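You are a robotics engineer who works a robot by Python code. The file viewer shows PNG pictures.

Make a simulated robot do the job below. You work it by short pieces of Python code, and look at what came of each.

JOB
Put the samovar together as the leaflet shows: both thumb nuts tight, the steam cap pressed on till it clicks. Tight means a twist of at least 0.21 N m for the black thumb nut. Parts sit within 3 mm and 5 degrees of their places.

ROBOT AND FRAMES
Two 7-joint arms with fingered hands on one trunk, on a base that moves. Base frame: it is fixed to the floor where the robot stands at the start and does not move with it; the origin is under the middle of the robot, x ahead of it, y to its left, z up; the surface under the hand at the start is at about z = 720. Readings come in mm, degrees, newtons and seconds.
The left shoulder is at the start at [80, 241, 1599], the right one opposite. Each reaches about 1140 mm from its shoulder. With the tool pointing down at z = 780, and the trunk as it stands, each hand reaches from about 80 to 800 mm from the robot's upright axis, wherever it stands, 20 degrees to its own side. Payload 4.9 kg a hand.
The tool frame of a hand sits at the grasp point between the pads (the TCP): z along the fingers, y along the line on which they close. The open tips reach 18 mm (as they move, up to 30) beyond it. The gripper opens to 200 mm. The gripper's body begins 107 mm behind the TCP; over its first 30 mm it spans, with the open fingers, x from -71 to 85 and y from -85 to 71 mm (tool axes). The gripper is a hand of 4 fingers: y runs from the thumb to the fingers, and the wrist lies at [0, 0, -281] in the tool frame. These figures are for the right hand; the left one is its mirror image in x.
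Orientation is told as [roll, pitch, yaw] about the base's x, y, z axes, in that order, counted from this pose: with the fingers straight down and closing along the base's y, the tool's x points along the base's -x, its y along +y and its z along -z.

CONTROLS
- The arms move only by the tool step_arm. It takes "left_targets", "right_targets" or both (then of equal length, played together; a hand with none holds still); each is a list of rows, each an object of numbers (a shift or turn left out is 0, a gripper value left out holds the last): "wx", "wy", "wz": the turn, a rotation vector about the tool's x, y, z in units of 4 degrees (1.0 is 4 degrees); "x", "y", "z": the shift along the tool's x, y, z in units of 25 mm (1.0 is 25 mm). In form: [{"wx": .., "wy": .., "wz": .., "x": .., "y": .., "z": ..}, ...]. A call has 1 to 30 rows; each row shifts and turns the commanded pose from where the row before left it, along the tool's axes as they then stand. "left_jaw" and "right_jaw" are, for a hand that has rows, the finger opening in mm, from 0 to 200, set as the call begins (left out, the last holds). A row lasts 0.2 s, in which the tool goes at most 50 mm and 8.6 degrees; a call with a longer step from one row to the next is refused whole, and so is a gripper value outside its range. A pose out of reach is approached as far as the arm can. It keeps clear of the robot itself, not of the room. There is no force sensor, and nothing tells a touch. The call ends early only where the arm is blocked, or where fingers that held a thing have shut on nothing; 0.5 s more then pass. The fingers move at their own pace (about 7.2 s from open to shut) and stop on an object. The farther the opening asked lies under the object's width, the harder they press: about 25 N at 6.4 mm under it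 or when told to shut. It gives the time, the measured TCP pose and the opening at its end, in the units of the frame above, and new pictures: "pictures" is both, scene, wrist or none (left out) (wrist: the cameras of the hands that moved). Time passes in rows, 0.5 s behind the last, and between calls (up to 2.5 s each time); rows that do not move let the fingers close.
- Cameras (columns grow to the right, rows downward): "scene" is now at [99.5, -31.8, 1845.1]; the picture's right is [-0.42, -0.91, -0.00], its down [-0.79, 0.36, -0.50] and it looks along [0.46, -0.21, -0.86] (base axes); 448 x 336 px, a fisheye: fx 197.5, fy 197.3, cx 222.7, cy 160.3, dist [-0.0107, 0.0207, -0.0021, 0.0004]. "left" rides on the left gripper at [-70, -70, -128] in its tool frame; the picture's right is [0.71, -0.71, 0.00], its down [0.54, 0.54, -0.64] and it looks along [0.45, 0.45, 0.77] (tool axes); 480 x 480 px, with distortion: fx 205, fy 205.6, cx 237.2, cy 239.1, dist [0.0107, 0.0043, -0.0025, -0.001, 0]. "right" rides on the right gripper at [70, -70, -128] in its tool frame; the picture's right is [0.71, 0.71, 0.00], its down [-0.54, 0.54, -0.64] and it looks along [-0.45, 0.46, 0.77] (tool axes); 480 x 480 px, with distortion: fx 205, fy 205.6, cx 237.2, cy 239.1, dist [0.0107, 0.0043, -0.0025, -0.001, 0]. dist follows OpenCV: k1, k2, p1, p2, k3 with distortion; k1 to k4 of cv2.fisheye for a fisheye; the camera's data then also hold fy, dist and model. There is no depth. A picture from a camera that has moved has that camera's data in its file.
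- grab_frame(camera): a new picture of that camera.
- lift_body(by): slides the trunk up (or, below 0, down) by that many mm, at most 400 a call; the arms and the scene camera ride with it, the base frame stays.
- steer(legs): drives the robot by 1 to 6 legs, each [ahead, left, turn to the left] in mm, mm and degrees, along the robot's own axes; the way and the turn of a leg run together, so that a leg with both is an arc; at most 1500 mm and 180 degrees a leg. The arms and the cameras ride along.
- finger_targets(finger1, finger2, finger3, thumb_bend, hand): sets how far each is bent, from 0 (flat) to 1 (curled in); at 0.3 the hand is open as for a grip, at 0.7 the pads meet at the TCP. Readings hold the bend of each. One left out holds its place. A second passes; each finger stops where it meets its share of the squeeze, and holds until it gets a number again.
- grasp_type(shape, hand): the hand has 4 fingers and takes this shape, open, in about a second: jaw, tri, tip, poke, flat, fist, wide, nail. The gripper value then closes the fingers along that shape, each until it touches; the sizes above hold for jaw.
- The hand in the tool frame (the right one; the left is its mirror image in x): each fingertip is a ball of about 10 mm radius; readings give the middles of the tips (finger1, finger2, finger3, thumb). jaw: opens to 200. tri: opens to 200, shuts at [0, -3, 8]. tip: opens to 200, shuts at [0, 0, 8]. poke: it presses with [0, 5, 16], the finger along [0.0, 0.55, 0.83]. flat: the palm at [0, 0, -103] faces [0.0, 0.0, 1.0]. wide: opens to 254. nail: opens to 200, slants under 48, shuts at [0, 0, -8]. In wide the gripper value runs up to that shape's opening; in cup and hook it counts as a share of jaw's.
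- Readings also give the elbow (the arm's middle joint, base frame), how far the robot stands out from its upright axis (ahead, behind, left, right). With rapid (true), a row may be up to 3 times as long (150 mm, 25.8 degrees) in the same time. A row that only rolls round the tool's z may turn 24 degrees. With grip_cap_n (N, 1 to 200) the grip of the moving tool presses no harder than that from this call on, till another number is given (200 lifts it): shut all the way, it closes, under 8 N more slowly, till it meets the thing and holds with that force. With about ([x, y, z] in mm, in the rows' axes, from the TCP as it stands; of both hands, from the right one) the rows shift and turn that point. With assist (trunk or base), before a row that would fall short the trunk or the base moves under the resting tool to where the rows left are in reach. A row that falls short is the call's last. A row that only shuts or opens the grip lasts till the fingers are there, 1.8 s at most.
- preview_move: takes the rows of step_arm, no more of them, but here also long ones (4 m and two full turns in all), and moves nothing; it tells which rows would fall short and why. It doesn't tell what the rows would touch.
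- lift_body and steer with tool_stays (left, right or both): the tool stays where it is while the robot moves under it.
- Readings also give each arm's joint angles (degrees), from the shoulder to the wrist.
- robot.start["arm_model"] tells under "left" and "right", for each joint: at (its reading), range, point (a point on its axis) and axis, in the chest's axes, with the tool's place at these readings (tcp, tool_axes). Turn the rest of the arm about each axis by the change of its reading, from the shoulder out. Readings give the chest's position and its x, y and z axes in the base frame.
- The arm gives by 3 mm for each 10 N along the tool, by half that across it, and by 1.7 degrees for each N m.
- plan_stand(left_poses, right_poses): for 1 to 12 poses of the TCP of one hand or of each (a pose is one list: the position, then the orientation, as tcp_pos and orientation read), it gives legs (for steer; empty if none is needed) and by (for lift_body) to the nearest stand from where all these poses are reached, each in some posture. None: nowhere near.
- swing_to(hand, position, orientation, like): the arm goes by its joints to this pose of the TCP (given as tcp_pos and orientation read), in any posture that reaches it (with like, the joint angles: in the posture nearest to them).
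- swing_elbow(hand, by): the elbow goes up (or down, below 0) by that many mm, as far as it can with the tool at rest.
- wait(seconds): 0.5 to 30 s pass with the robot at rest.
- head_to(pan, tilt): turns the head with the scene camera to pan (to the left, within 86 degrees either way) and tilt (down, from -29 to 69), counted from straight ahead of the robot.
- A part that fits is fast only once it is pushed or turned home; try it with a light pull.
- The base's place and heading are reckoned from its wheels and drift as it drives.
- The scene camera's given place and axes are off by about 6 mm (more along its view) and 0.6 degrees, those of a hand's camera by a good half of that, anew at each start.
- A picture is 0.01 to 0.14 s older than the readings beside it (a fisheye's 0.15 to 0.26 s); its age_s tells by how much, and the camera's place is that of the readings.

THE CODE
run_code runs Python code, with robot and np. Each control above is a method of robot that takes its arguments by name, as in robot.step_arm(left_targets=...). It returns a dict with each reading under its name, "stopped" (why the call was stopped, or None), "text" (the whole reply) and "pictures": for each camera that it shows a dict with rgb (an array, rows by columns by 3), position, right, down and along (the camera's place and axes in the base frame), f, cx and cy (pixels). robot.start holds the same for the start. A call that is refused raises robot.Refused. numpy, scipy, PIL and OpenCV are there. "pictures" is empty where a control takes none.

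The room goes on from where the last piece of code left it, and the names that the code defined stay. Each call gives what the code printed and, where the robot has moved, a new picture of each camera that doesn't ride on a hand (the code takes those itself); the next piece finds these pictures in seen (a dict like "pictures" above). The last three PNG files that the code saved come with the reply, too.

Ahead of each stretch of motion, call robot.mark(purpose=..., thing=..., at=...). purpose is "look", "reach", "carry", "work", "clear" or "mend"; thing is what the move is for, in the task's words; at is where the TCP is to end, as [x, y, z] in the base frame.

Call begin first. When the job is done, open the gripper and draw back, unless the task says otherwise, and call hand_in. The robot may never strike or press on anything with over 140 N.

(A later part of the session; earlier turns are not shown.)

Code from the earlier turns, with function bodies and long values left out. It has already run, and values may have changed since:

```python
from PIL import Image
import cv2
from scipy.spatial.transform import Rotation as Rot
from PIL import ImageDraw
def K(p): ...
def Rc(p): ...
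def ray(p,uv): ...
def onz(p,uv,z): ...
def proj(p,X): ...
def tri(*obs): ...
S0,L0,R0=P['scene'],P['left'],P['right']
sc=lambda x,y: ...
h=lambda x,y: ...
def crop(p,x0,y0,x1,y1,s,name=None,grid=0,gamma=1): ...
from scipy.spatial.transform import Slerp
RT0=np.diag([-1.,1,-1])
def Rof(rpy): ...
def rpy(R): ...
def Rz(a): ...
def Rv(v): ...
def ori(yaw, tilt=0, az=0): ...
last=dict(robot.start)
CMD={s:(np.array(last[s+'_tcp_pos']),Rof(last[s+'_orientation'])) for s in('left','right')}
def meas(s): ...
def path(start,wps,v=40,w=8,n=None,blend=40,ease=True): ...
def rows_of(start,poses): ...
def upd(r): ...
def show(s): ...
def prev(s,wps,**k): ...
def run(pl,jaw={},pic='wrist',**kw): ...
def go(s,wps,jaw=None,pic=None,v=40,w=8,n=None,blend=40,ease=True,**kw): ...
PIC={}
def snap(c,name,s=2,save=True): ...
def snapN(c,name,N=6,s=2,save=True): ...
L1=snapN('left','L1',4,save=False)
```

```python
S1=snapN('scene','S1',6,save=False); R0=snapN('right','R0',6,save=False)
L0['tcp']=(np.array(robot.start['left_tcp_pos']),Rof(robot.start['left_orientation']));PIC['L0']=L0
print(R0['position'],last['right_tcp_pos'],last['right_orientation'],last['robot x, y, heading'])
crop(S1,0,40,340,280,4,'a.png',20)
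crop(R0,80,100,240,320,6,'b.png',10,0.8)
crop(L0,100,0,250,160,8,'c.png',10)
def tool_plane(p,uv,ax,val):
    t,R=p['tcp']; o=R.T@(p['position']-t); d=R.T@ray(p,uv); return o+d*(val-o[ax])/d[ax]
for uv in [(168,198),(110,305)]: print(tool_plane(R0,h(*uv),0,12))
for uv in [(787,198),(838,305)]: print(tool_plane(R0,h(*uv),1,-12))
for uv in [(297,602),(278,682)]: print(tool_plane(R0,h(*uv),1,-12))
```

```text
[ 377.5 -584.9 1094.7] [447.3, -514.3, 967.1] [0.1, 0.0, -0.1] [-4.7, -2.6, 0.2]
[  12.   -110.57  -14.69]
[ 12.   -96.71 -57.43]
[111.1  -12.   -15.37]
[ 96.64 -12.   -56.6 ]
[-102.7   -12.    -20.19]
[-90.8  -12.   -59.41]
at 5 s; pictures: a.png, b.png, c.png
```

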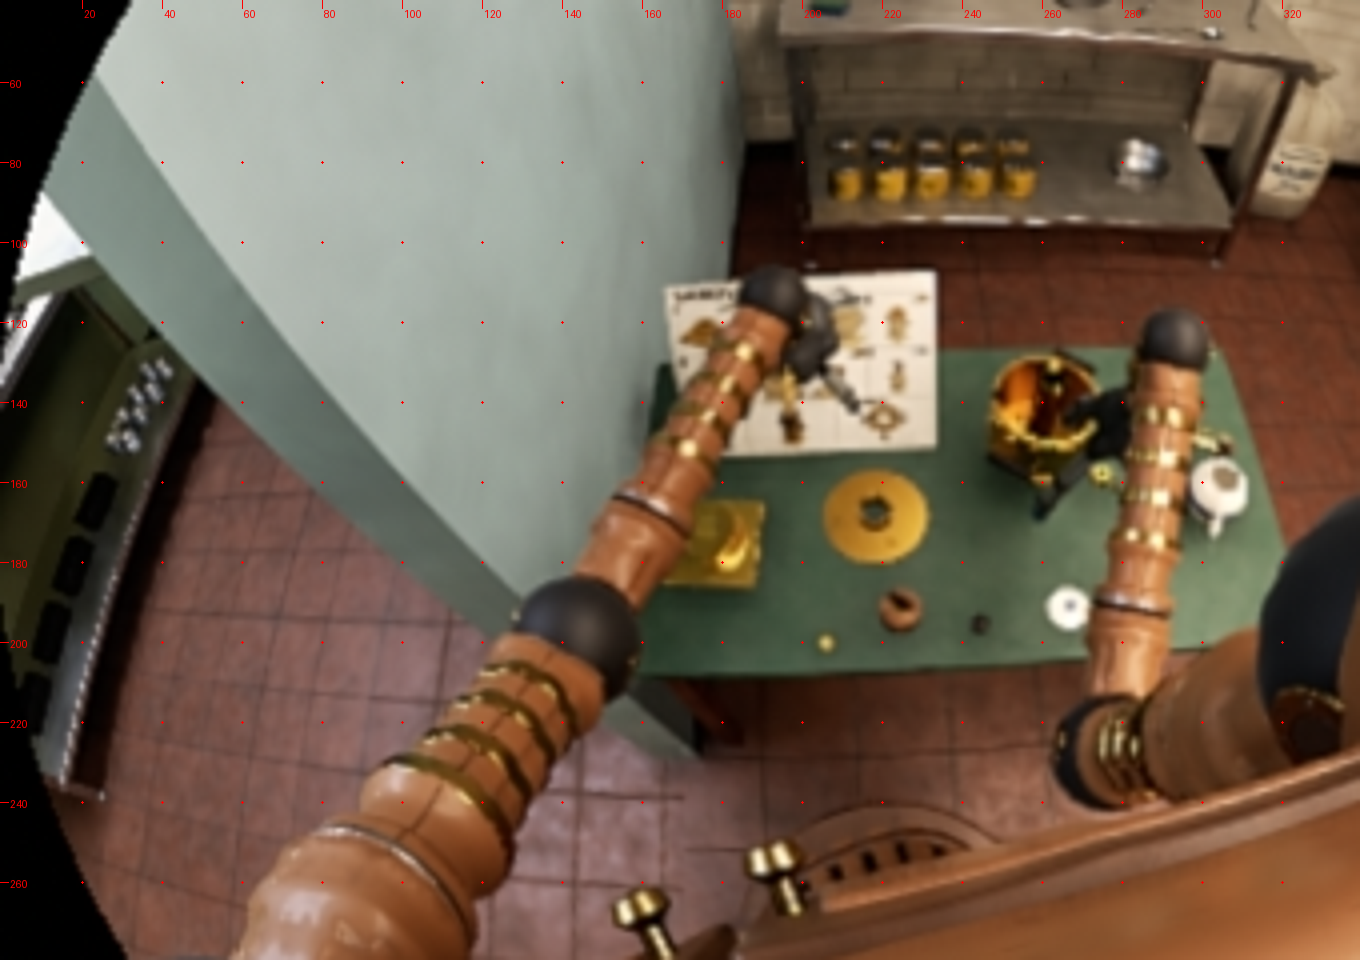

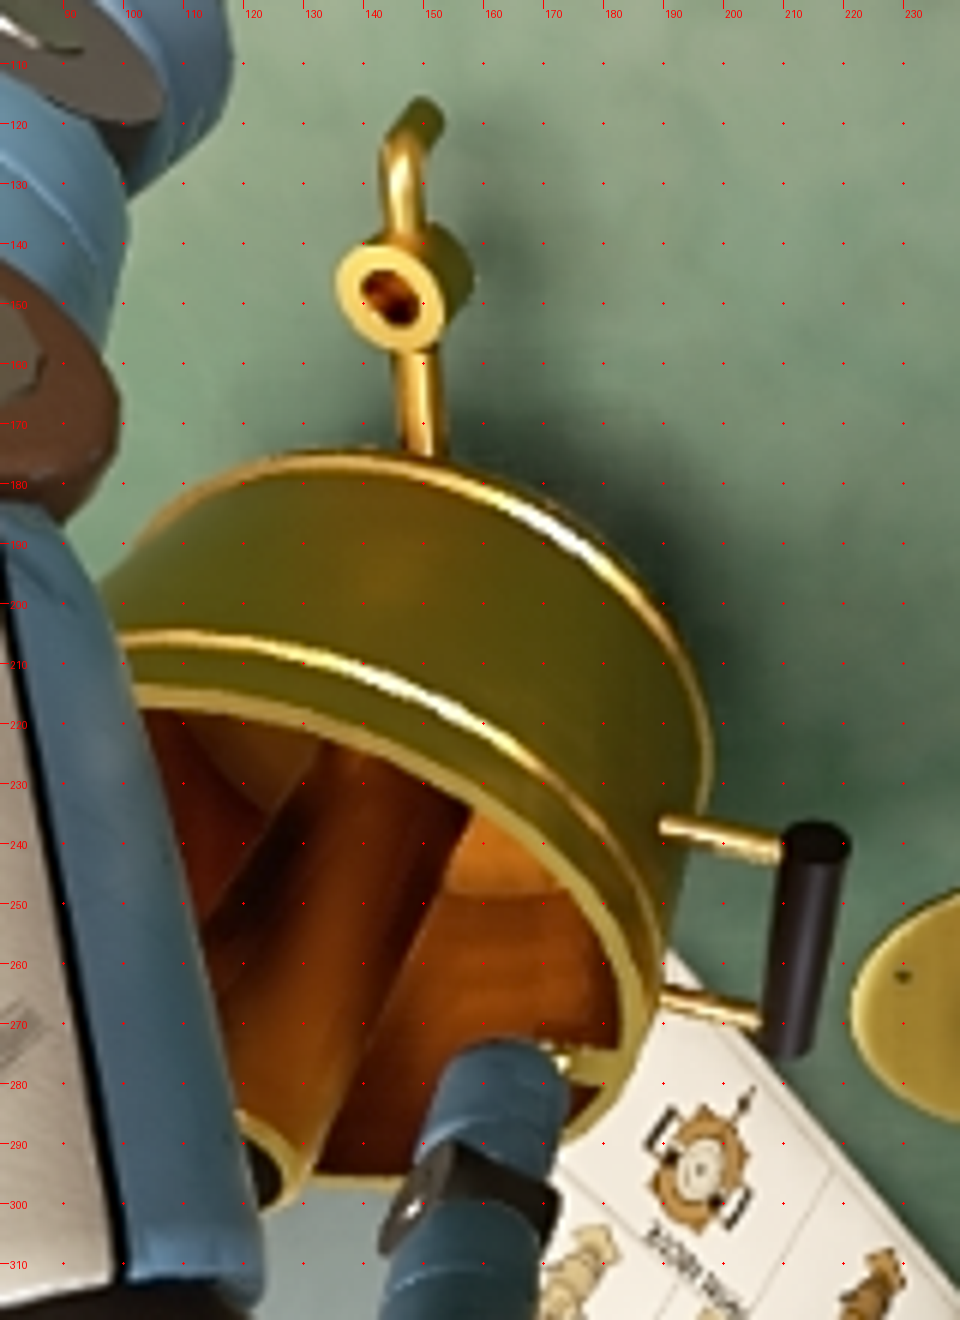

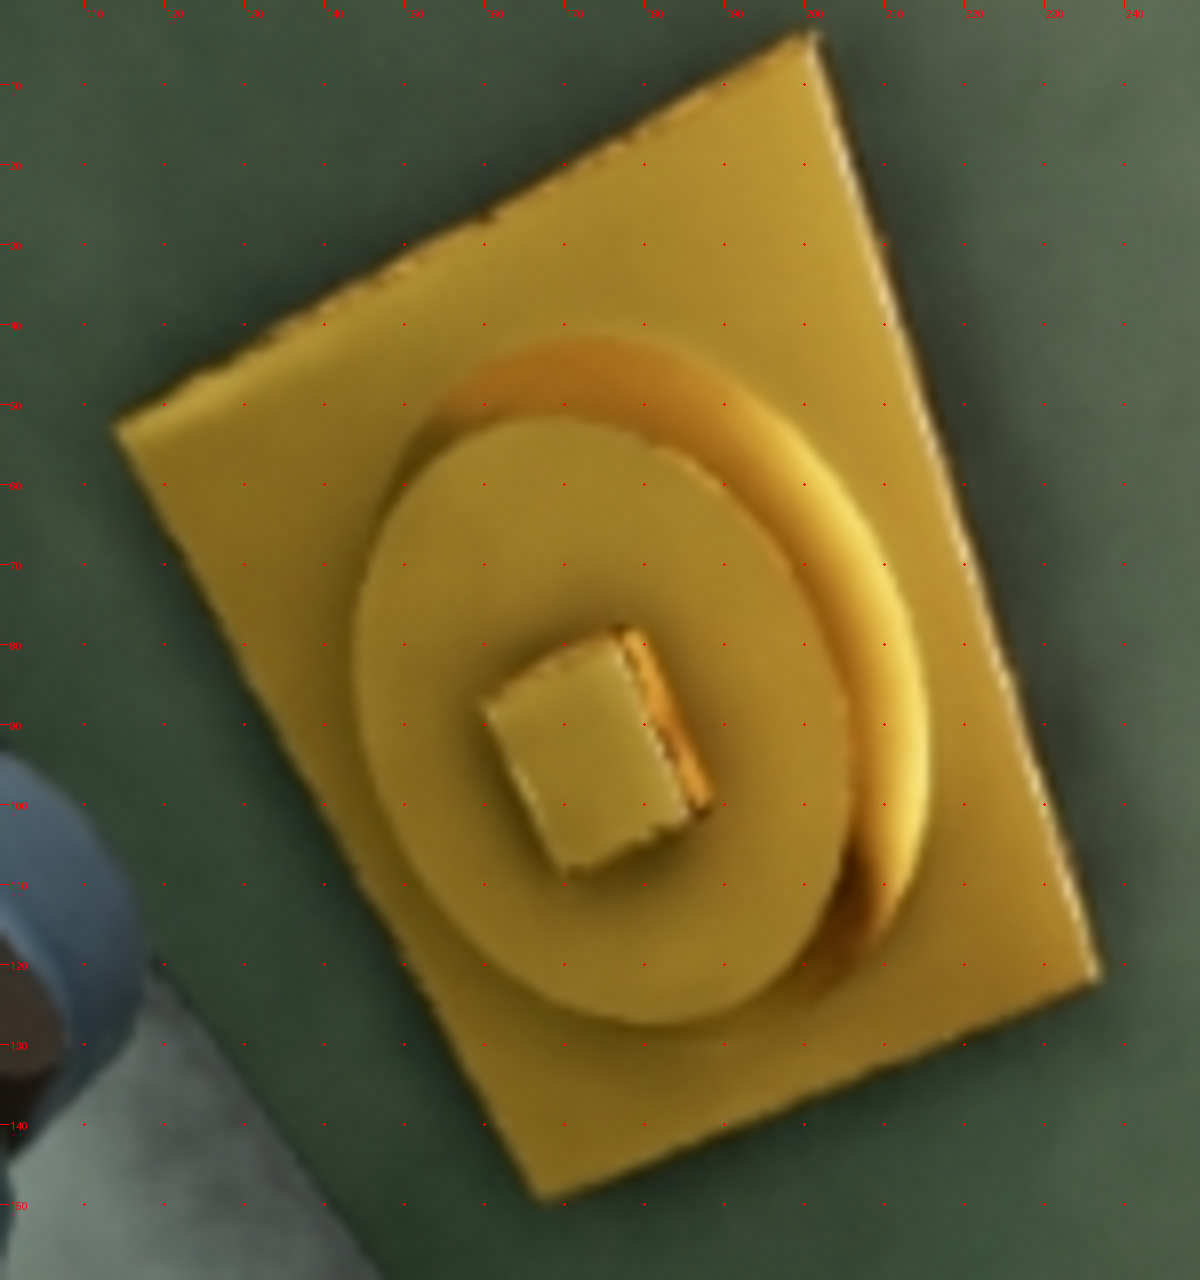

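```python
from scipy.optimize import least_squares
for uv in [(174,229),(182,107),(185,87)]: print('wall',onz(S1,uv,0))
for uv in [(163.5,131),(159.5,160),(160,208.5),(302,126)]: print('tab',onz(S1,uv,720))
for uv in [(120,121),(147,159),(33,2),(185,210)]: print('tabL',onz(L0,uv,720))
def cp(x0,y0,s): return lambda x,y:(x0+(x+.5)/s-.5,y0+(y+.5)/s-.5)
b=cp(80,100,6)
rimR=[b(*q) for q in [(135,682),(250,690),(360,718),(480,775),(580,860),(640,960),(645,1040),(610,1110),(565,1148),(390,1192),(320,1190)]]
rimS=[sc(*q) for q in [(682,355),(700,305),(745,275),(790,270),(850,300),(868,395),(830,430),(780,438),(720,415),(690,385)]]
def fitcirc(obs,x0,fix={}):
    free=[i for i in range(4) if i not in fix]
    def full(x):
        y=np.array(x0,float); y[free]=x
        for i,v in fix.items(): y[i]=v
        return y
    def f(x):
        y=full(x); return np.concatenate([np.linalg.norm(np.atleast_2d(onz(p,u,y[2]))[:,:2]-y[:2],axis=1)-y[3] for p,u in obs])
    r=least_squares(f,np.array(x0,float)[free],loss='soft_l1',f_scale=.5); return full(r.x),np.std(r.fun).round(2)
print(fitcirc([(R0,rimR),(S0,rimS)],[640,-540,880,75]))
for z in (870,880,890,900): print(fitcirc([(R0,rimR)],[640,-540,880,75],{2:z}),fitcirc([(S0,rimS)],[640,-540,880,75],{2:z}))
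print('stud',tri((R0,b(555,1055)),(S0,sc(697,378))))
print('chim',tri((R0,(117,292)),(S0,sc(795,305))))
crop(S1,235,115,320,185,14,'a.png',10,.7)
```

```text
wall [583.42 255.11   0.  ]
wall [2061.96 -325.03   -0.  ]
wall [2466.22 -492.71    0.  ]
tab [1114.55   -4.85  720.  ]
tab [878.38  87.81 720.  ]
tab [546.59 182.11 720.  ]
tab [  722.1  -1005.91   720.  ]
tabL [756.34 129.13 720.  ]
tabL [684.52 157.34 720.  ]
tabL [903.96  73.83 720.  ]
tabL [551.83 204.84 720.  ]
(array([ 649.21, -540.74,  884.21,   88.47]), np.float64(3.39))
(array([ 668.9 , -539.62,  870.  ,   94.99]), np.float64(1.11)) (array([ 651.56, -546.78,  870.  ,   91.25]), np.float64(2.97))
(array([ 655.93, -541.62,  880.  ,   90.75]), np.float64(1.06)) (array([ 645.91, -541.49,  880.  ,   90.31]), np.float64(2.94))
(array([ 642.96, -543.62,  890.  ,   86.52]), np.float64(1.01)) (array([ 640.25, -536.21,  890.  ,   89.37]), np.float64(2.91))
(array([ 629.98, -545.62,  900.  ,   82.28]), np.float64(0.96)) (array([ 634.6 , -530.92,  900.  ,   88.44]), np.float64(2.87))
stud (array([ 661.9, -466.4,  857.5]), [2.5, 2.5])
chim (array([ 645.1, -540.1,  939.6]), [5.6, 5.6])
at 5 s; pictures: a.png
```

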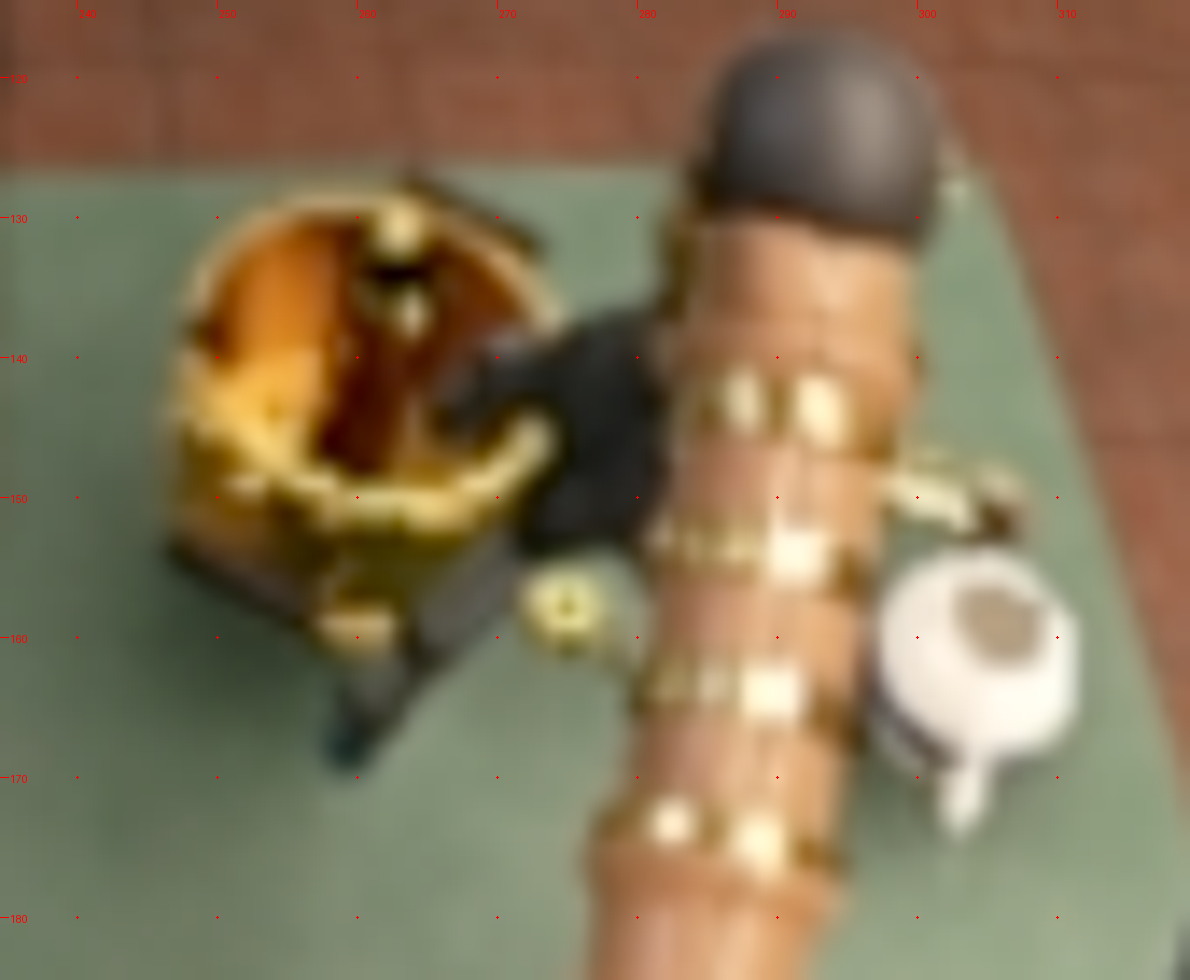

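```python
def go2(lw,rw,lj=None,rj=None,v=40,w=8,n=None,**kw):
    n=n or max(len(path(CMD['left'],lw,v,w)),len(path(CMD['right'],rw,v,w)))
    return run({'left':path(CMD['left'],lw,v,w,n),'right':path(CMD['right'],rw,v,w,n)},{'left':lj,'right':rj},None,**kw)
CMD['left']=meas('left')
lw=[((665,-100,975),ori(-156,28,-21))]; rw=[((510,-535,1015),ori(-3)),((580,-555,1025),ori(-7))]
a=prev('left',lw); b_=prev('right',rw)
if 'every row' in a['text'] and 'every row' in b_['text']:
    robot.mark(purpose='reach',thing='samovar body',at=[643,-543,865])
    go2(lw,rw)
    L2=snapN('left','L2',4); R1=snapN('right','R1',4)
```

```text
6 every row is in reach
left fingertips at the last pose, as now bent (base frame): [[577.0, -150.0, 931.0], [706.0, -199.0, 1004.0], [761.0, -54.0, 1004.0], [633.0, -5.0, 931.0]]
5 every row is in reach
right fingertips at the last pose, as now bent (base frame): [[471.0, -540.0, 1017.0], [593.0, -445.0, 1017.0], [688.0, -567.0, 1017.0], [566.0, -663.0, 1017.0]]
left t 7.6 pos [ 666.2 -100.5  972.6] ori [20.2, 19.6, -152.3] err [ 1.2 -0.5 -2.4] [ 0.44 -0.01  0.28] w 200.1 stop None
   q [-6.1, 13.7, -32.4, 91.1, -1.7, -76.1, -26.2] tips [[-109.6, 0.5, 9.2], [0.1, 110.9, 7.7], [110.2, -0.5, 8.2], [0.1, -109.3, 8.7]] chest [6.0, -2.3, 1599.4]
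right t 7.6 pos [ 580.2 -553.1 1023.6] ori [0.0, 0.2, -6.8] err [ 0.2  1.9 -1.4] [0.02 0.2  0.2 ] w 200.1 stop None
   q [-2.5, 24.9, 46.4, 92.8, -19.1, -109.4, -130.9] tips [[108.5, -0.3, 8.5], [-0.1, 109.6, 7.5], [-109.0, 0.5, 8.0], [0.3, -109.5, 8.3]] chest [6.0, -2.3, 1599.4]
at 8 s; pictures: scene, L2.png, R1.png
```

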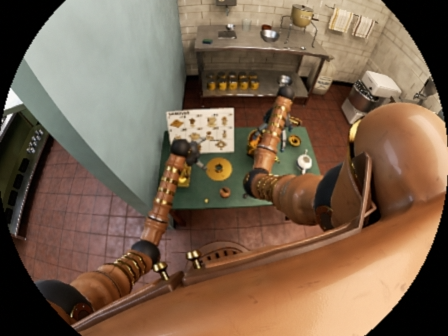

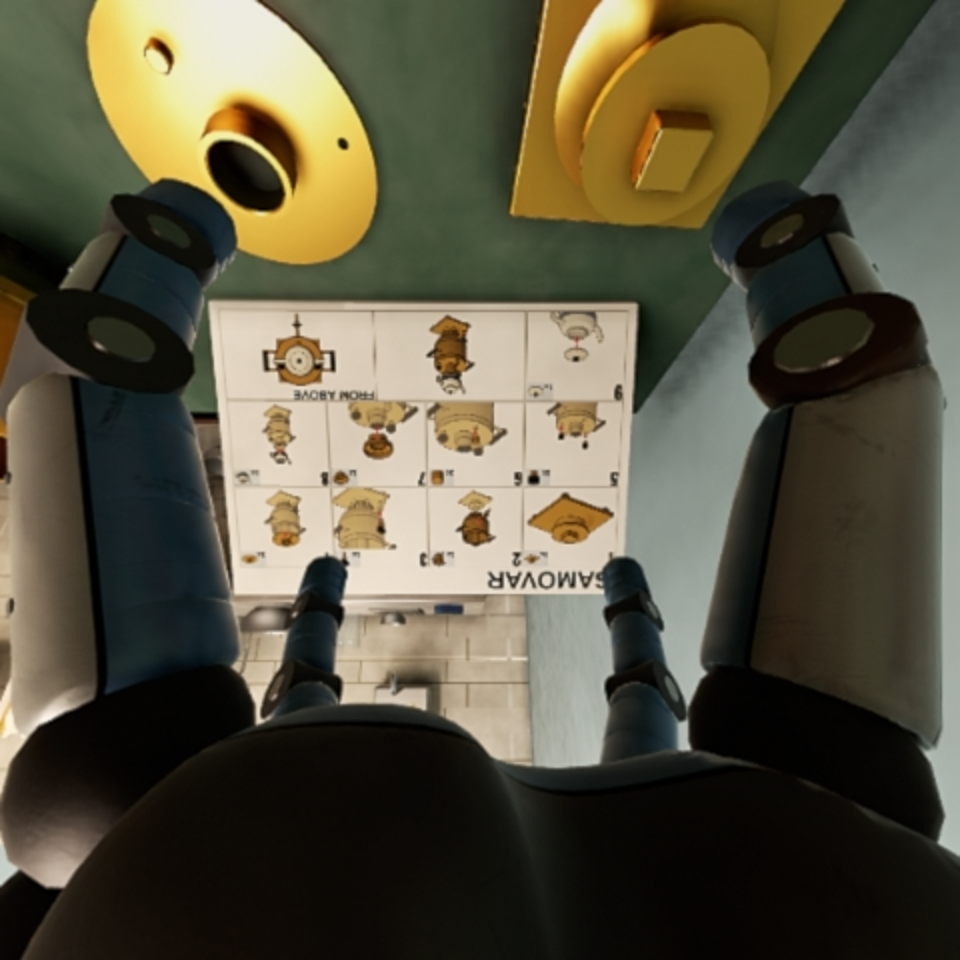

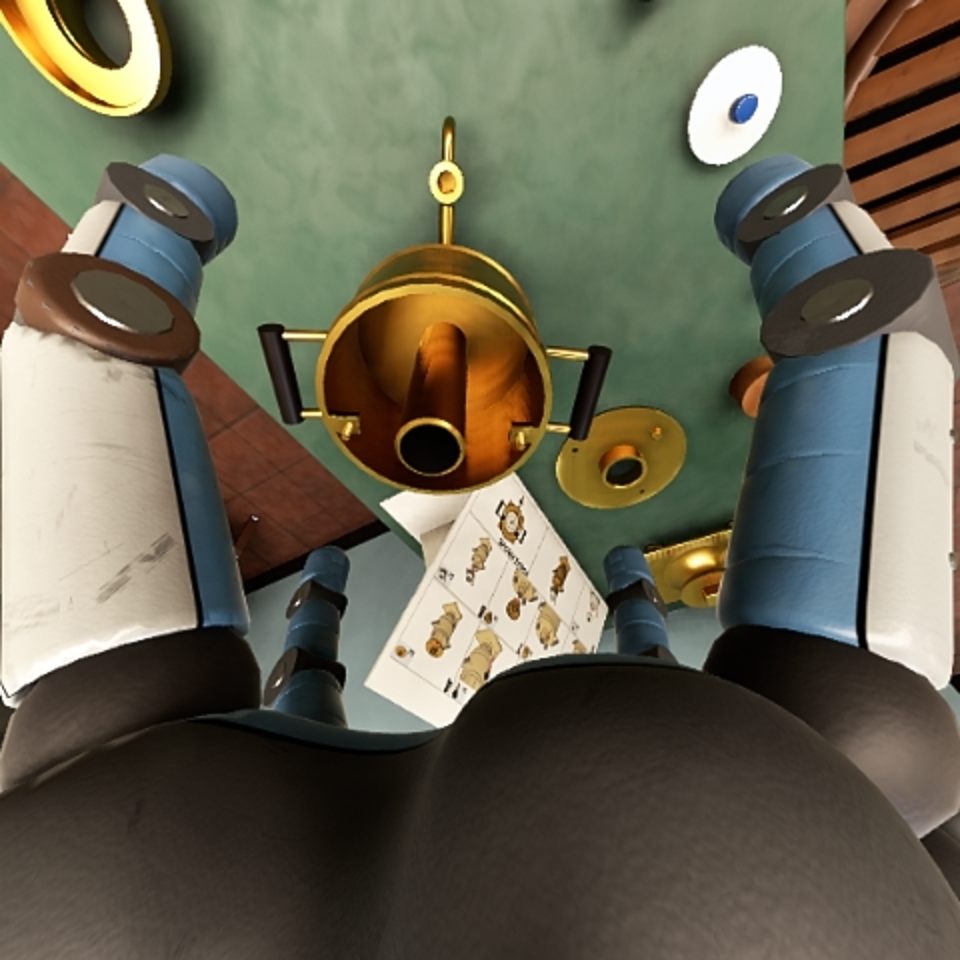

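```python
S2=snapN('scene','S2',6,save=False)
def tiles(items,half=16,s=10,cols=4,name='a.png',gamma=.8,marks=None):
    W=2*half*s; rows=(len(items)+cols-1)//cols; out=Image.new('RGB',(cols*W,rows*W))
    for i,(p,uv) in enumerate(items):
        a=(255*(p['rgb']/255.)**gamma).astype(np.uint8)
        M=np.array([[s,0,W/2-s*uv[0]],[0,s,W/2-s*uv[1]]],float)
        im=Image.fromarray(cv2.warpAffine(a,M,(W,W),flags=cv2.INTER_CUBIC)); d=ImageDraw.Draw(im)
        c=W/2; d.line([c-5,c,c+5,c],fill='red'); d.line([c,c-5,c,c+5],fill='red'); d.text((3,3),'%d: %.1f %.1f'%(i,*uv),fill='cyan'); d.rectangle([0,0,W-1,W-1],outline='white')
        out.paste(im,((i%cols)*W,(i//cols)*W))
    out.save(name)
fr=[h(*q) for q in [(168,198),(787,198),(297,602),(657,602),(120,303),(838,305),(278,682),(677,675)]]
fl=[h(*q) for q in [(168,230),(783,230),(297,610),(650,610),(120,338),(825,338),(278,688),(672,688)]]
tiles([(R0,q) for q in fr],28,6,4,'a.png'); tiles([(L0,q) for q in fl],28,6,4,'b.png')
crop(S2,255,115,330,195,13,'c.png',10,.8)
```

```text
at 8 s; pictures: a.png, b.png, c.png
```

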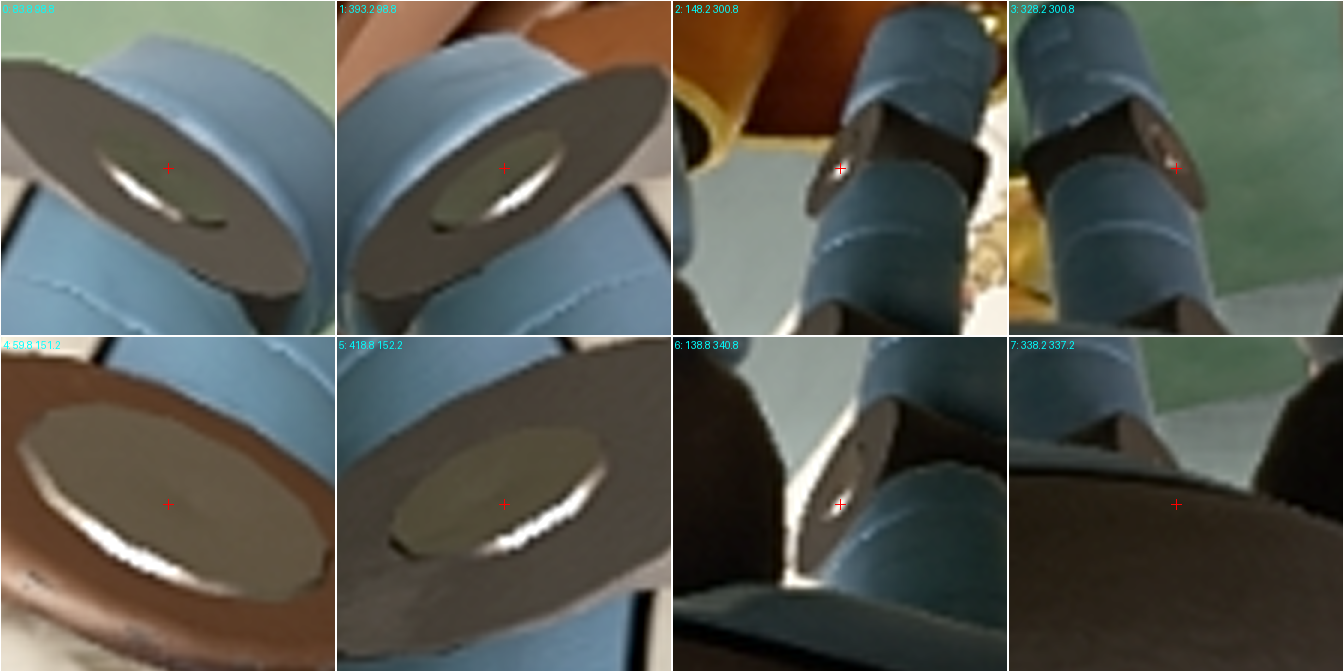

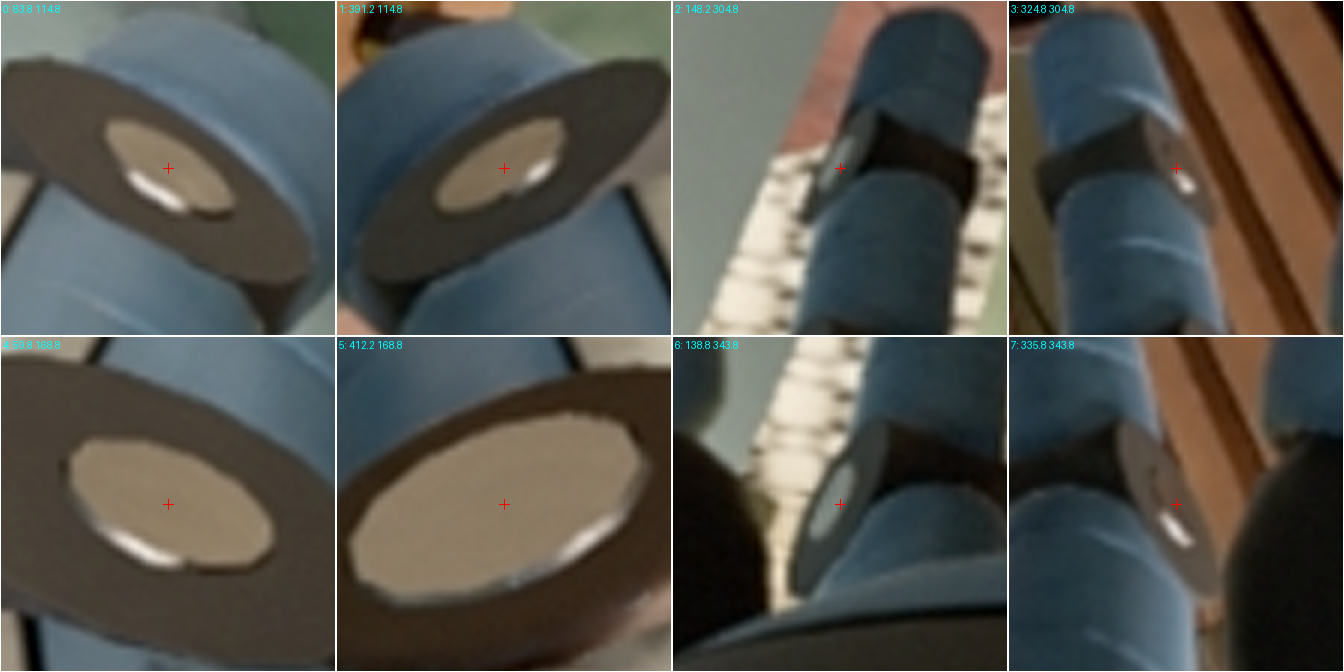

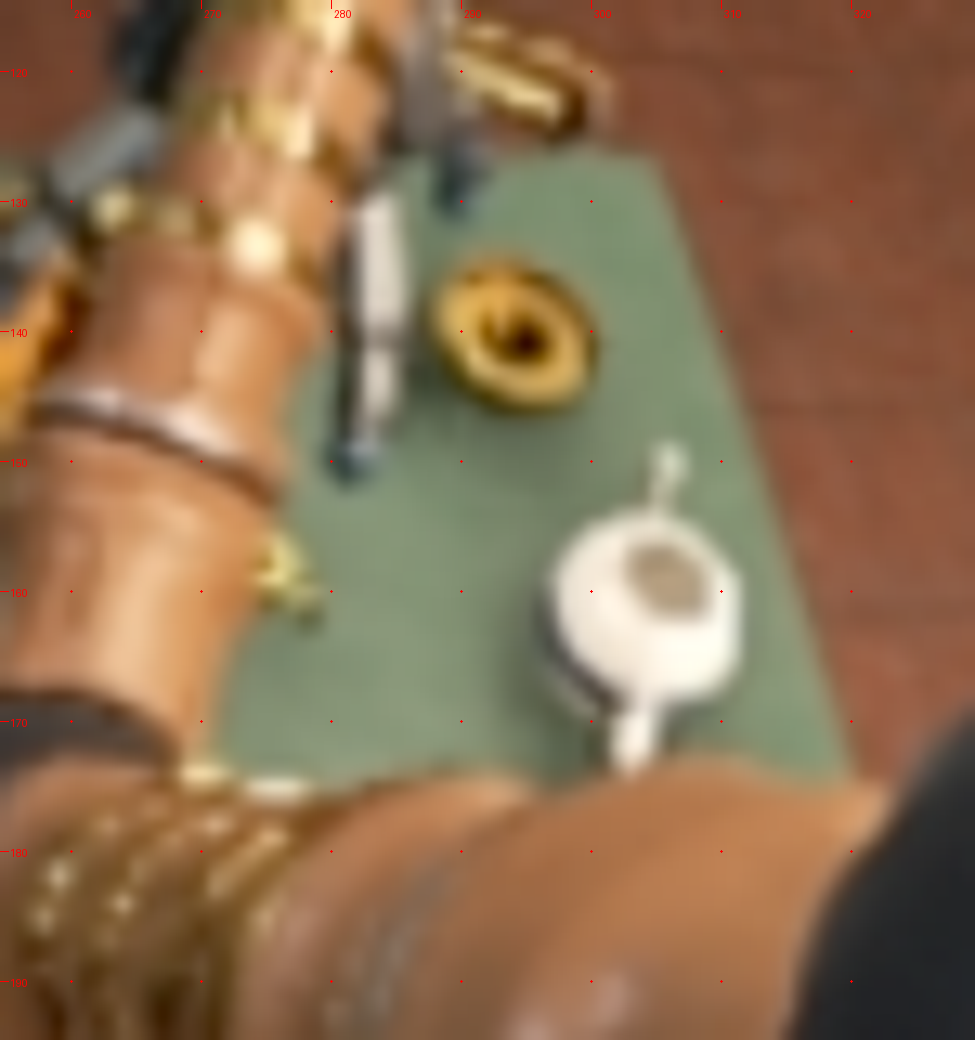

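```python
from scipy.ndimage import map_coordinates, gaussian_filter
V={};PR={};OBS={}
def par(n,v,sig=None,mu=None):
    V[n]=np.atleast_1d(np.array(v,float)); PR[n]=(V[n].copy() if mu is None else np.array(mu,float),np.ones(len(V[n]))*(sig if sig is not None else 100))
for s_ in('left','right'): par('he_'+s_,np.zeros(6),[4,4,5,.5,.5,.5])
def addpic(n,side):
    p=PIC[n]; p['side']=side; p['R']=Rc(p); par('d_'+n,np.zeros(6),[.3,.3,.3,.08,.08,.08])
def rod(v): return cv2.Rodrigues(np.radians(v))[0]
def tool(n,V=V):
    t,R=PIC[n]['tcp']; d=V['d_'+n]; return t+d[:3],rod(d[3:])@R
# nominal mount from the readings
def mount(side):
    ps=[p for p in PIC.values() if p.get('side')==side]
    t=np.mean([p['tcp'][1].T@(p['position']-p['tcp'][0]) for p in ps],0)
    R=Rot.from_matrix([p['tcp'][1].T@p['R'] for p in ps]); 
    print([np.degrees((R.mean().inv()*r).as_rotvec()).round(2) for r in R],[(p['tcp'][1].T@(p['position']-p['tcp'][0])).round(2) for p in ps])
    return t,R.mean().as_matrix()
for n in ['L0','L1','L2']: addpic(n,'left')
for n in ['R0','R1']: addpic(n,'right')
MT={s:mount(s) for s in('left','right')}
def camtool(side,V=V):
    t,R=MT[side];e=V['he_'+side]; return t+R@e[:3],R@rod(e[3:])
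def cam(n,V=V):
    t,R=tool(n,V); c,C=camtool(PIC[n]['side'],V); return t+R@c,R@C
DIST=np.array(R0['dist'],float);KH=K(R0)
def pj(c,X):
    q=(np.atleast_2d(X)-c[0])@c[1]; x=q[:,0]/q[:,2];y=q[:,1]/q[:,2];r2=x*x+y*y;k=1+DIST[0]*r2+DIST[1]*r2*r2
    xd=x*k+2*DIST[2]*x*y+DIST[3]*(r2+2*x*x); yd=y*k+DIST[2]*(r2+2*y*y)+2*DIST[3]*x*y
    o=np.c_[KH[0,0]*xd+KH[0,2],KH[1,1]*yd+KH[1,2]]; o[q[:,2]<1]=-999; return o
def rays(c,uv):
    n=cv2.undistortPoints(np.array(uv,float).reshape(-1,1,2),KH,DIST).reshape(-1,2); d=np.c_[n,np.ones(len(n))]@c[1].T
    return d/np.linalg.norm(d,axis=1)[:,None]
def onpl(c,uv,o,nr=np.array([0,0,1.])):
    if np.isscalar(o): o=np.array([0,0,o])
    d=rays(c,uv); return c[0]+d*(((o-c[0])@nr)/(d@nr))[:,None]
def tri2(*obs):
    A=np.zeros((3,3));b=np.zeros(3);L=[]
    for n,uv in obs:
        c=cam(n);d=rays(c,uv)[0];M=np.eye(3)-np.outer(d,d);A+=M;b+=M@c[0];L.append((M,c[0]))
    X=np.linalg.solve(A,b); return X.round(1),[round(float(np.linalg.norm(M@(X-o))),1) for M,o in L]
class Trk(dict):
    def __getitem__(s,k): s.used.add(k); return dict.__getitem__(s,k)
def solve(free=None,it=12,verbose=True):
    deps={}
    for k,f in OBS.items():
        T=Trk(V);T.used=set();f(T);deps[k]=T.used
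    names=[n for n in V if free is None or n in free]; off={};m=0
    for n in names: off[n]=m;m+=len(V[n])
    act=[k for k in OBS if deps[k]&set(names)]
    for i in range(it):
        H=np.zeros((m,m));g=np.zeros(m)
        for n in names:
            ix=np.arange(len(V[n]))+off[n];H[ix,ix]+=1/PR[n][1]**2;g[ix]+=(V[n]-PR[n][0])/PR[n][1]**2
        for k in act:
            f=OBS[k];r=f(V);J=[];ix=[]
            for n in deps[k]:
                if n in off:
                    for j in range(len(V[n])):
                        V[n][j]+=1e-3;J.append((f(V)-r)/1e-3);V[n][j]-=1e-3;ix.append(off[n]+j)
            J=np.array(J).T;w=1/np.sqrt(1+(r/getattr(f,'c',1.5))**2);H[np.ix_(ix,ix)]+=J.T@(J*w[:,None]);g[ix]+=J.T@(r*w)
        dx=-np.linalg.solve(H,g)
        for n in names: V[n]+=dx[off[n]:off[n]+len(V[n])]
        if abs(dx).max()<5e-3: break
    sd=np.sqrt(np.diag(np.linalg.inv(H)))
    if verbose:
        for n in names:
            if (verbose is True and not n.startswith('d_')) or (verbose is not True and n in verbose): print(n,V[n].round(2),'+-',sd[off[n]:off[n]+len(V[n])].round(2))
        print({k:round(float(np.sqrt(np.mean(OBS[k](V)**2))/getattr(OBS[k],'u',1)),2) for k in (act if verbose is True else act[-14:])})
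def rect(n,o,ex,ey,W,Hh,s=1.):
    X,Y=np.meshgrid(np.arange(W)*s,np.arange(Hh)*s);Pp=o+X.reshape(-1,1)*ex+Y.reshape(-1,1)*ey
    uv=pj(cam(n),Pp).reshape(Hh,W,2).astype(np.float32); return cv2.remap(PIC[n]['rgb'],uv[...,0],uv[...,1],cv2.INTER_CUBIC)
# finger joint caps
def adj(pts,dd,s=6): return np.array(pts)+np.array(dd)/s
FR=adj(fr,[(-6,10),(-7,12),(2,-10),(-9,-16),(7,-3),(-7,-12),(1,-13),(0,0)])
FL=adj(fl,[(0,-3),(-5,-4),(-1,-2),(-1,1),(1,0),(-7,3),(-5,-4),(-7,0)])
par('fj',[-15,12,96,-57,12.5],[10,3,10,10,3])
def fobs(side,F):
    m=1 if side=='right' else -1
    # (radial dir, side dir) for near-left, near-right, far-left, far-right
    D=[((0,-1),(1,0)),((1,0),(0,-1)),((-1,0),(0,-1)),((0,1),(1,0))] if side=='right' else [((-1,0),(0,-1)),((0,-1),(-1,0)),((0,1),(-1,0)),((1,0),(0,-1))]
    use=[0,1,2,3,5,6] if side=='right' else [0,1,2,3,4,6,7]
    def f(V):
        a=V['fj'];X=[[*(110*np.array(r)+a[1]*np.array(s)),a[0]] for r,s in D]+[[*(a[2]*np.array(r)+a[4]*np.array(s)),a[3]] for r,s in D]
        return ((pj(camtool(side,V),np.array(X))-F)[use]/.6).ravel()
    return f
OBS['fingR']=fobs('right',FR);OBS['fingL']=fobs('left',FL)
solve()
print(camtool('left')[0],camtool('right')[0])
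o=np.array([1000,250,720.]);ex=np.array([0,-1,0.]);ey=np.array([-1,0,0.])
ims=[rect(n,o,ex,ey,733,500,1.5) for n in ['L0','L2','R0','R1']]
Image.fromarray(np.vstack([np.hstack(ims[:2]),np.hstack(ims[2:])])).save('a.png')
```

```text
[array([-0.01,  0.06, -0.06]), array([-0.05,  0.04,  0.1 ]), array([ 0.06, -0.1 , -0.04])] [array([ -69.48,  -70.2 , -126.81]), array([ -69.88,  -68.48, -128.64]), array([ -69.52,  -69.35, -130.39])]
[array([-0.04,  0.11, -0.05]), array([ 0.04, -0.11,  0.05])] [array([  69.68,  -70.5 , -127.72]), array([  70.67,  -69.  , -126.75])]
he_left [ 0.63 -4.6  -1.14  0.05 -0.08 -0.12] +- [0.57 1.9  2.25 0.17 0.19 0.11]
he_right [-1.69  2.9  -0.77  0.21  0.29  0.22] +- [0.67 1.91 2.26 0.18 0.22 0.13]
fj [-15.86   9.69  95.65 -57.14  10.76] +- [2.94 0.31 0.28 2.92 0.32]
{'fingR': 0.32, 'fingL': 0.78}
[ -72.2   -72.8  -126.53] [  67.75  -69.72 -129.69]
at 8 s; pictures: a.png
```

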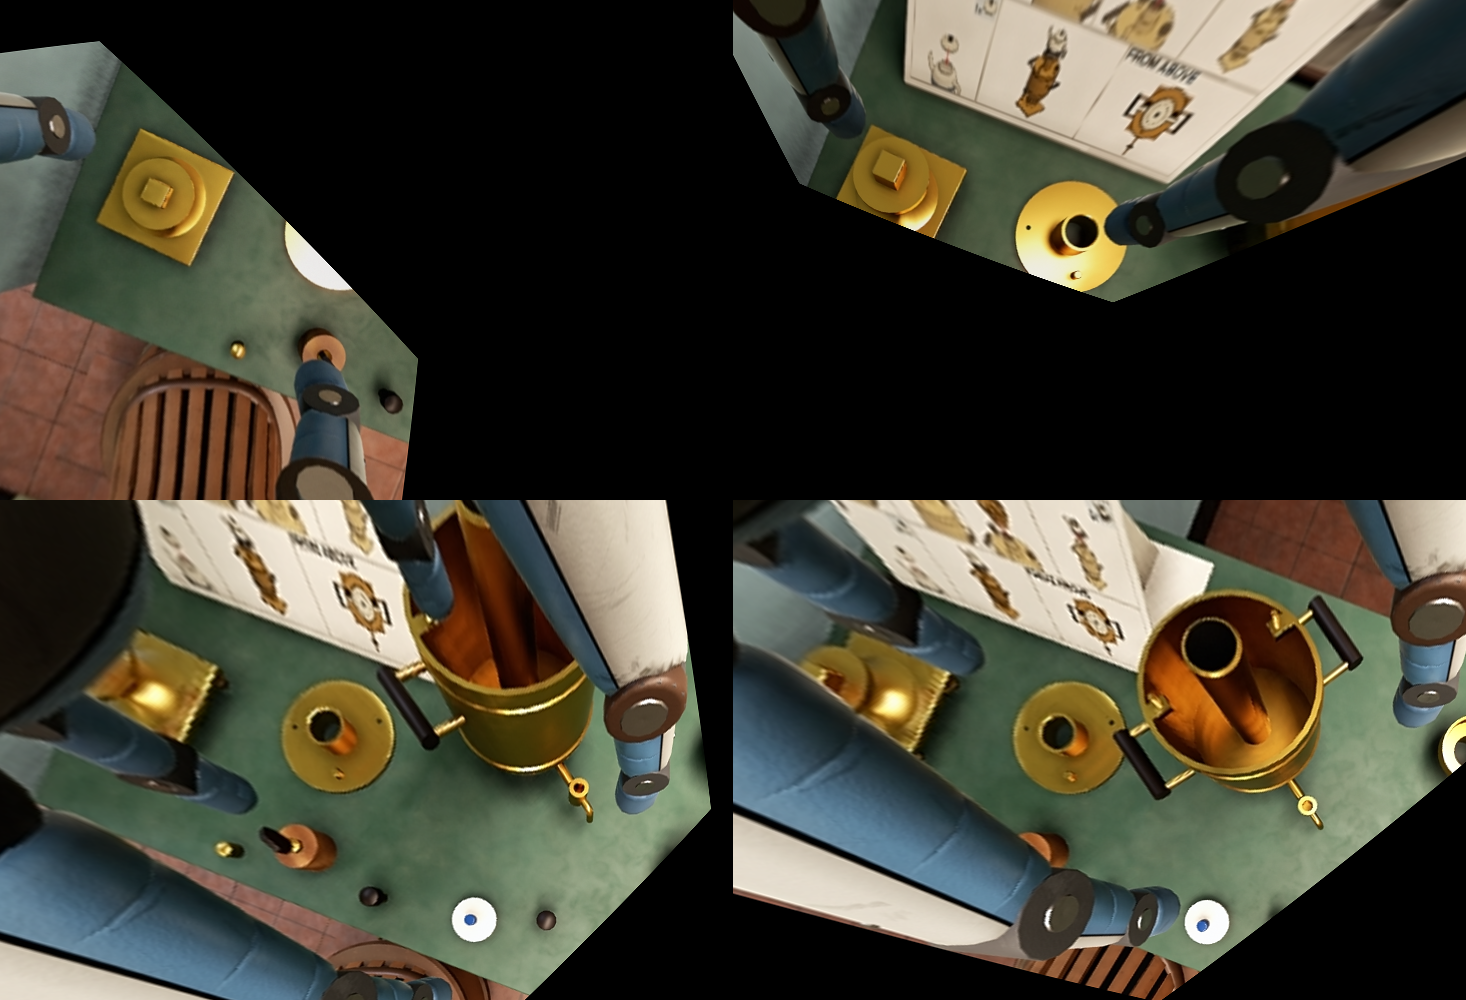

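```python
MT={'left':(np.array([-70,-70,-128.]),MT['left'][1]),'right':(np.array([70,-70,-128.]),MT['right'][1])}
def tcam(p,side=None):
    t,R=MT[side or p['side']]; Q=Rc(p)@R.T; return p['position']-Q@t,Q
def rel(a,b): return a[1].T@(b[0]-a[0]),np.degrees(Rot.from_matrix(a[1].T@b[1]).as_rotvec())
for a,b_,c in [('L0','L1',(np.array((800,-205,985)),ori(-156,28,-21))),('L1','L2',(np.array((665,-100,975)),ori(-156,28,-21))),('R0','R1',(np.array((580,-555,1025)),ori(-7)))]:
    print(a,b_,'cmd',rel(PIC[a]['tcp'],c),'\n  tcp',rel(PIC[a]['tcp'],PIC[b_]['tcp']),'\n  cam',rel(tcam(PIC[a]),tcam(PIC[b_])))
for n in ['L0','L1','L2','R0','R1']: print(n,PIC[n]['tcp'][0],rpy(PIC[n]['tcp'][1]),tcam(PIC[n])[0],rpy(tcam(PIC[n])[1]))
for i in range(3): 
    r=robot.grab_frame(camera='left'); print(r['pictures']['left']['position'],r.keys())
```

```text
L0 L1 cmd (array([-212.7 , -184.3 ,   56.41]), array([-32.57, -21.24, 151.82])) 
  tcp (array([-210.6 , -182.8 ,   54.61]), array([-32.61, -21.43, 151.96])) 
  cam (array([-212.11, -183.74,   55.99]), array([-32.74, -21.41, 151.82]))
L1 L2 cmd (array([ -70.28, -138.84,  -65.55]), array([ 0.15,  0.04, -0.14])) 
  tcp (array([ -70.29, -138.81,  -62.82]), array([ 0.6 ,  0.29, -0.2 ])) 
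  cam (array([ -70.54, -137.83,  -66.3 ]), array([ 0.57,  0.16, -0.08]))
R0 R1 cmd (array([-132.77,  -40.37,  -57.97]), array([ 0.1 , -0.01,  6.9 ])) 
  tcp (array([-132.97,  -38.47,  -56.57]), array([0.09, 0.19, 6.7 ])) 
  cam (array([-132.28,  -37.63,  -55.53]), array([0.21, 0.18, 6.91]))
L0 [ 587.4  -20.8 1042.1] [ 0.1  0.1 -0. ] [ 587.11  -19.28 1042.83] [ 0.07  0.2  -0.05]
L1 [ 797.9 -203.5  986.8] [  20.7   19.4 -152.6] [ 798.85 -203.16  985.87] [  20.73   19.38 -152.51]
L2 [ 666.2 -100.5  972.6] [  20.2   19.6 -152.3] [ 665.61 -100.72  974.93] [  20.21   19.5  -152.37]
R0 [ 447.3 -514.3  967.1] [ 0.1  0.  -0.1] [ 447.48 -514.53  966.89] [0.16 0.01 0.01]
R1 [ 580.2 -553.1 1023.6] [ 0.   0.2 -6.8] [ 579.77 -552.31 1022.29] [-0.06  0.19 -6.91]
[ 527.8  -48.8 1042. ] dict_keys(['stopped', 'text', 'taken', 'pictures'])
[ 527.8  -48.8 1042. ] dict_keys(['stopped', 'text', 'taken', 'pictures'])
[ 527.8  -48.8 1042. ] dict_keys(['stopped', 'text', 'taken', 'pictures'])
at 8 s; pictures: none, as the robot has not moved
```

```python
def addpic(n,side):
    p=PIC[n]; p['side']=side; p['R']=Rc(p); p.setdefault('raw',p['tcp']); a=p['raw'];b=tcam(p)
    p['tcp']=((a[0]+b[0])/2,Rot.from_matrix([a[1],b[1]]).mean().as_matrix())
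    par('d_'+n,np.zeros(6),[.6,.6,.6,.08,.08,.08])
for n in ['L0','L1','L2']: addpic(n,'left')
for n in ['R0','R1']: addpic(n,'right')
def shot(side,n,s=2,save=True,N=4):
    p=snapN(side,n,N,s,save); addpic(n,side); p['cmd']=CMD[side]; return p
def lframe(V):
    s,u,yaw,inc=V['leaf']; ex=Rz(yaw)@np.array([0,-1,0.]); up=Rz(yaw)@np.array([np.cos(np.radians(inc)),0,np.sin(np.radians(inc))])
    return Rz(-21.5)@np.array([s,u,722.]),ex,up
print(tri2(('L1',(68,39)),('L2',h(209,301)),),tri2(('L1',(409.3,38.3)),('L2',h(638,302))),tri2(('L2',h(233,594)),('R1',h(364,685))))
par('leaf',[820,315,-21.5,55],[50,.001,5,10])
def ptobs(key,n,uv,fX,sig=.4):
    uv=np.array(uv,float).reshape(-1,2); f=lambda V:((pj(cam(n,V),fX(V))-uv)/sig).ravel(); f.u=1/sig; OBS[key+'@'+n]=f
def plobs(key,a,b,ua,ub,fpl,sig=.4):
    f=lambda V:((pj(cam(b,V),onpl(cam(a,V),ua,*fpl(V)))-ub)/sig).ravel(); f.u=1/sig; OBS[key+a+b]=f
def lpl(V):
    o,ex,up=lframe(V); return o,np.cross(ex,up)
plobs('leaf','L2','L1',np.array([h(209,301),h(638,302)]),np.array([(68,39),(409.3,38.3)]),lpl,1)
plobs('leaf','L2','R1',np.array([h(233,594)]),np.array([h(364,685)]),lpl,1)
solve(['leaf'])
def handmask(n):
    m=np.ones((480,480),np.uint8)
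    for poly in ([(0,120),(45,75),(100,72),(122,100),(105,180),(128,345),(135,290),(155,268),(178,272),(178,345),(230,350),(245,330),(300,320),(298,272),(322,268),(348,320),(378,180),(353,100),(378,72),(430,75),(480,120),(480,480),(0,480)],):
        cv2.fillPoly(m,[np.array(poly,np.int32)],0)
    return m
def match(a,b,o,ex,ey,W,Hh,s,half,srch,maskf,thr,blur=1.,hp=8,step=None):
    I=[];M=[]
    X,Y=np.meshgrid(np.arange(W)*s,np.arange(Hh)*s);Pp=o+X.reshape(-1,1)*ex+Y.reshape(-1,1)*ey
    for n in(a,b):
        uv=pj(cam(n),Pp).reshape(Hh,W,2).astype(np.float32)
        g=np.log(10+cv2.remap(PIC[n]['rgb'].astype(np.float32).mean(2),uv[...,0],uv[...,1],cv2.INTER_LINEAR))
        m=cv2.remap(maskf(n),uv[...,0],uv[...,1],cv2.INTER_NEAREST).astype(float)
        I.append((gaussian_filter(g,blur)-gaussian_filter(g*m,hp)/(gaussian_filter(m,hp)+1e-6)).astype(np.float32));M.append(m)
    A=[];B=[];e=half+srch
    for y in range(e,Hh-e,step or half):
        for x in range(e,W-e,step or half):
            if M[0][y-half:y+half+1,x-half:x+half+1].min()<1 or M[1][y-e:y+e+1,x-e:x+e+1].min()<1: continue
            r=cv2.matchTemplate(I[1][y-e:y+e+1,x-e:x+e+1],I[0][y-half:y+half+1,x-half:x+half+1],cv2.TM_CCOEFF_NORMED)
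            j,i=np.unravel_index(r.argmax(),r.shape)
            if r[j,i]<thr or min(i,j)==0 or max(i,j)==2*srch: continue
            Hs=np.array([[r[j,i+1]+r[j,i-1]-2*r[j,i],(r[j+1,i+1]+r[j-1,i-1]-r[j+1,i-1]-r[j-1,i+1])/4],[0,r[j+1,i]+r[j-1,i]-2*r[j,i]]]);Hs[1,0]=Hs[0,1]
            ev=-np.linalg.eigvalsh(Hs)
            if ev.min()<.15*ev.max(): continue
            d=-np.linalg.solve(Hs,[(r[j,i+1]-r[j,i-1])/2,(r[j+1,i]-r[j-1,i])/2])+[i-srch,j-srch]
            A.append(o+x*s*ex+y*s*ey);B.append(o+(x+d[0])*s*ex+(y+d[1])*s*ey)
    if len(A)<3: return None
    return pj(cam(a),np.array(A)),pj(cam(b),np.array(B))
def leafmatch(a,b,mf=handmask,thr=.7):
    o,ex,up=lframe(V); m=match(a,b,o-10*ex,ex,up,310,210,1.5,16,6,mf,thr,1.5)
    if m: plobs('leaf',a,b,*m,lpl,.4*max(1,(len(m[0])/25)**.5))
    return 0 if not m else len(m[0])
def greenmask(n):
    a=cv2.GaussianBlur(PIC[n]['rgb'],(0,0),1).astype(float); m=((a[...,1]>a[...,0]*1.02)&(a[...,1]>a[...,2]*1.12)).astype(np.uint8)
    m[:3]=0;m[:,:3]=0;m[:,-3:]=0;m[340:]=0
    return cv2.erode(m,np.ones((5,5),np.uint8))
par('zt',720,2)
def tabmatch(a,b,thr=.7):
    m=match(a,b,np.array([1000,250,V['zt'][0]]),np.array([0,-1,0.]),np.array([-1,0,0.]),850,520,1.5,16,5,greenmask,thr,1.2,6)
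    if m: plobs('tab',a,b,*m,lambda V:(np.array([0,0,V['zt'][0]]),np.array([0,0,1.])),.6*max(1,(len(m[0])/25)**.5))
    return 0 if not m else len(m[0])
for k in range(2):
    print([leafmatch(*q) for q in [('L2','L1'),('L2','R1'),('L2','R0')]],[tabmatch(*q) for q in [('R0','R1'),('L0','R0'),('L0','L2'),('L2','R0'),('L2','R1')]])
    solve(verbose=bool(k))
crop(R1,115,45,315,255,6,'a.png',10); crop(L2,245,0,430,125,7,'b.png',10); crop(L2,35,0,200,140,7,'c.png',10,1.5)
```

```text
(array([ 723.2, -399.2,  723.1]), [0.4, 0.4]) (array([873.2,  -6. , 723.3]), [0.1, 0.1]) (array([ 865.2, -456.8,  983.6]), [1.1, 1.1])
leaf [813.89 315.   -20.97  59.31] +- [2.13 0.   0.46 0.52]
{'leafL2L1': 0.34, 'leafL2R1': 0.99}
[103, 66, 28] [33, 0, 0, 0, 0]
[104, 68, 30] [33, 0, 0, 0, 0]
he_left [ 0.52 -4.38 -0.43  0.02 -0.12 -0.16] +- [0.47 1.04 1.22 0.14 0.15 0.09]
he_right [-1.57  1.69  0.53  0.14  0.35  0.23] +- [0.44 1.12 1.22 0.1  0.13 0.1 ]
fj [-14.93   9.73  95.67 -56.16  10.81] +- [1.6  0.27 0.27 1.61 0.28]
leaf [815.19 315.   -20.85  59.8 ] +- [2.11 0.   0.22 0.23]
zt [720.1] +- [1.66]
{'fingR': 0.36, 'fingL': 0.78, 'leafL2L1': 0.19, 'leafL2R1': 0.18, 'leafL2R0': 0.13, 'tabR0R1': 0.32}
at 8 s; pictures: a.png, b.png, c.png
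```

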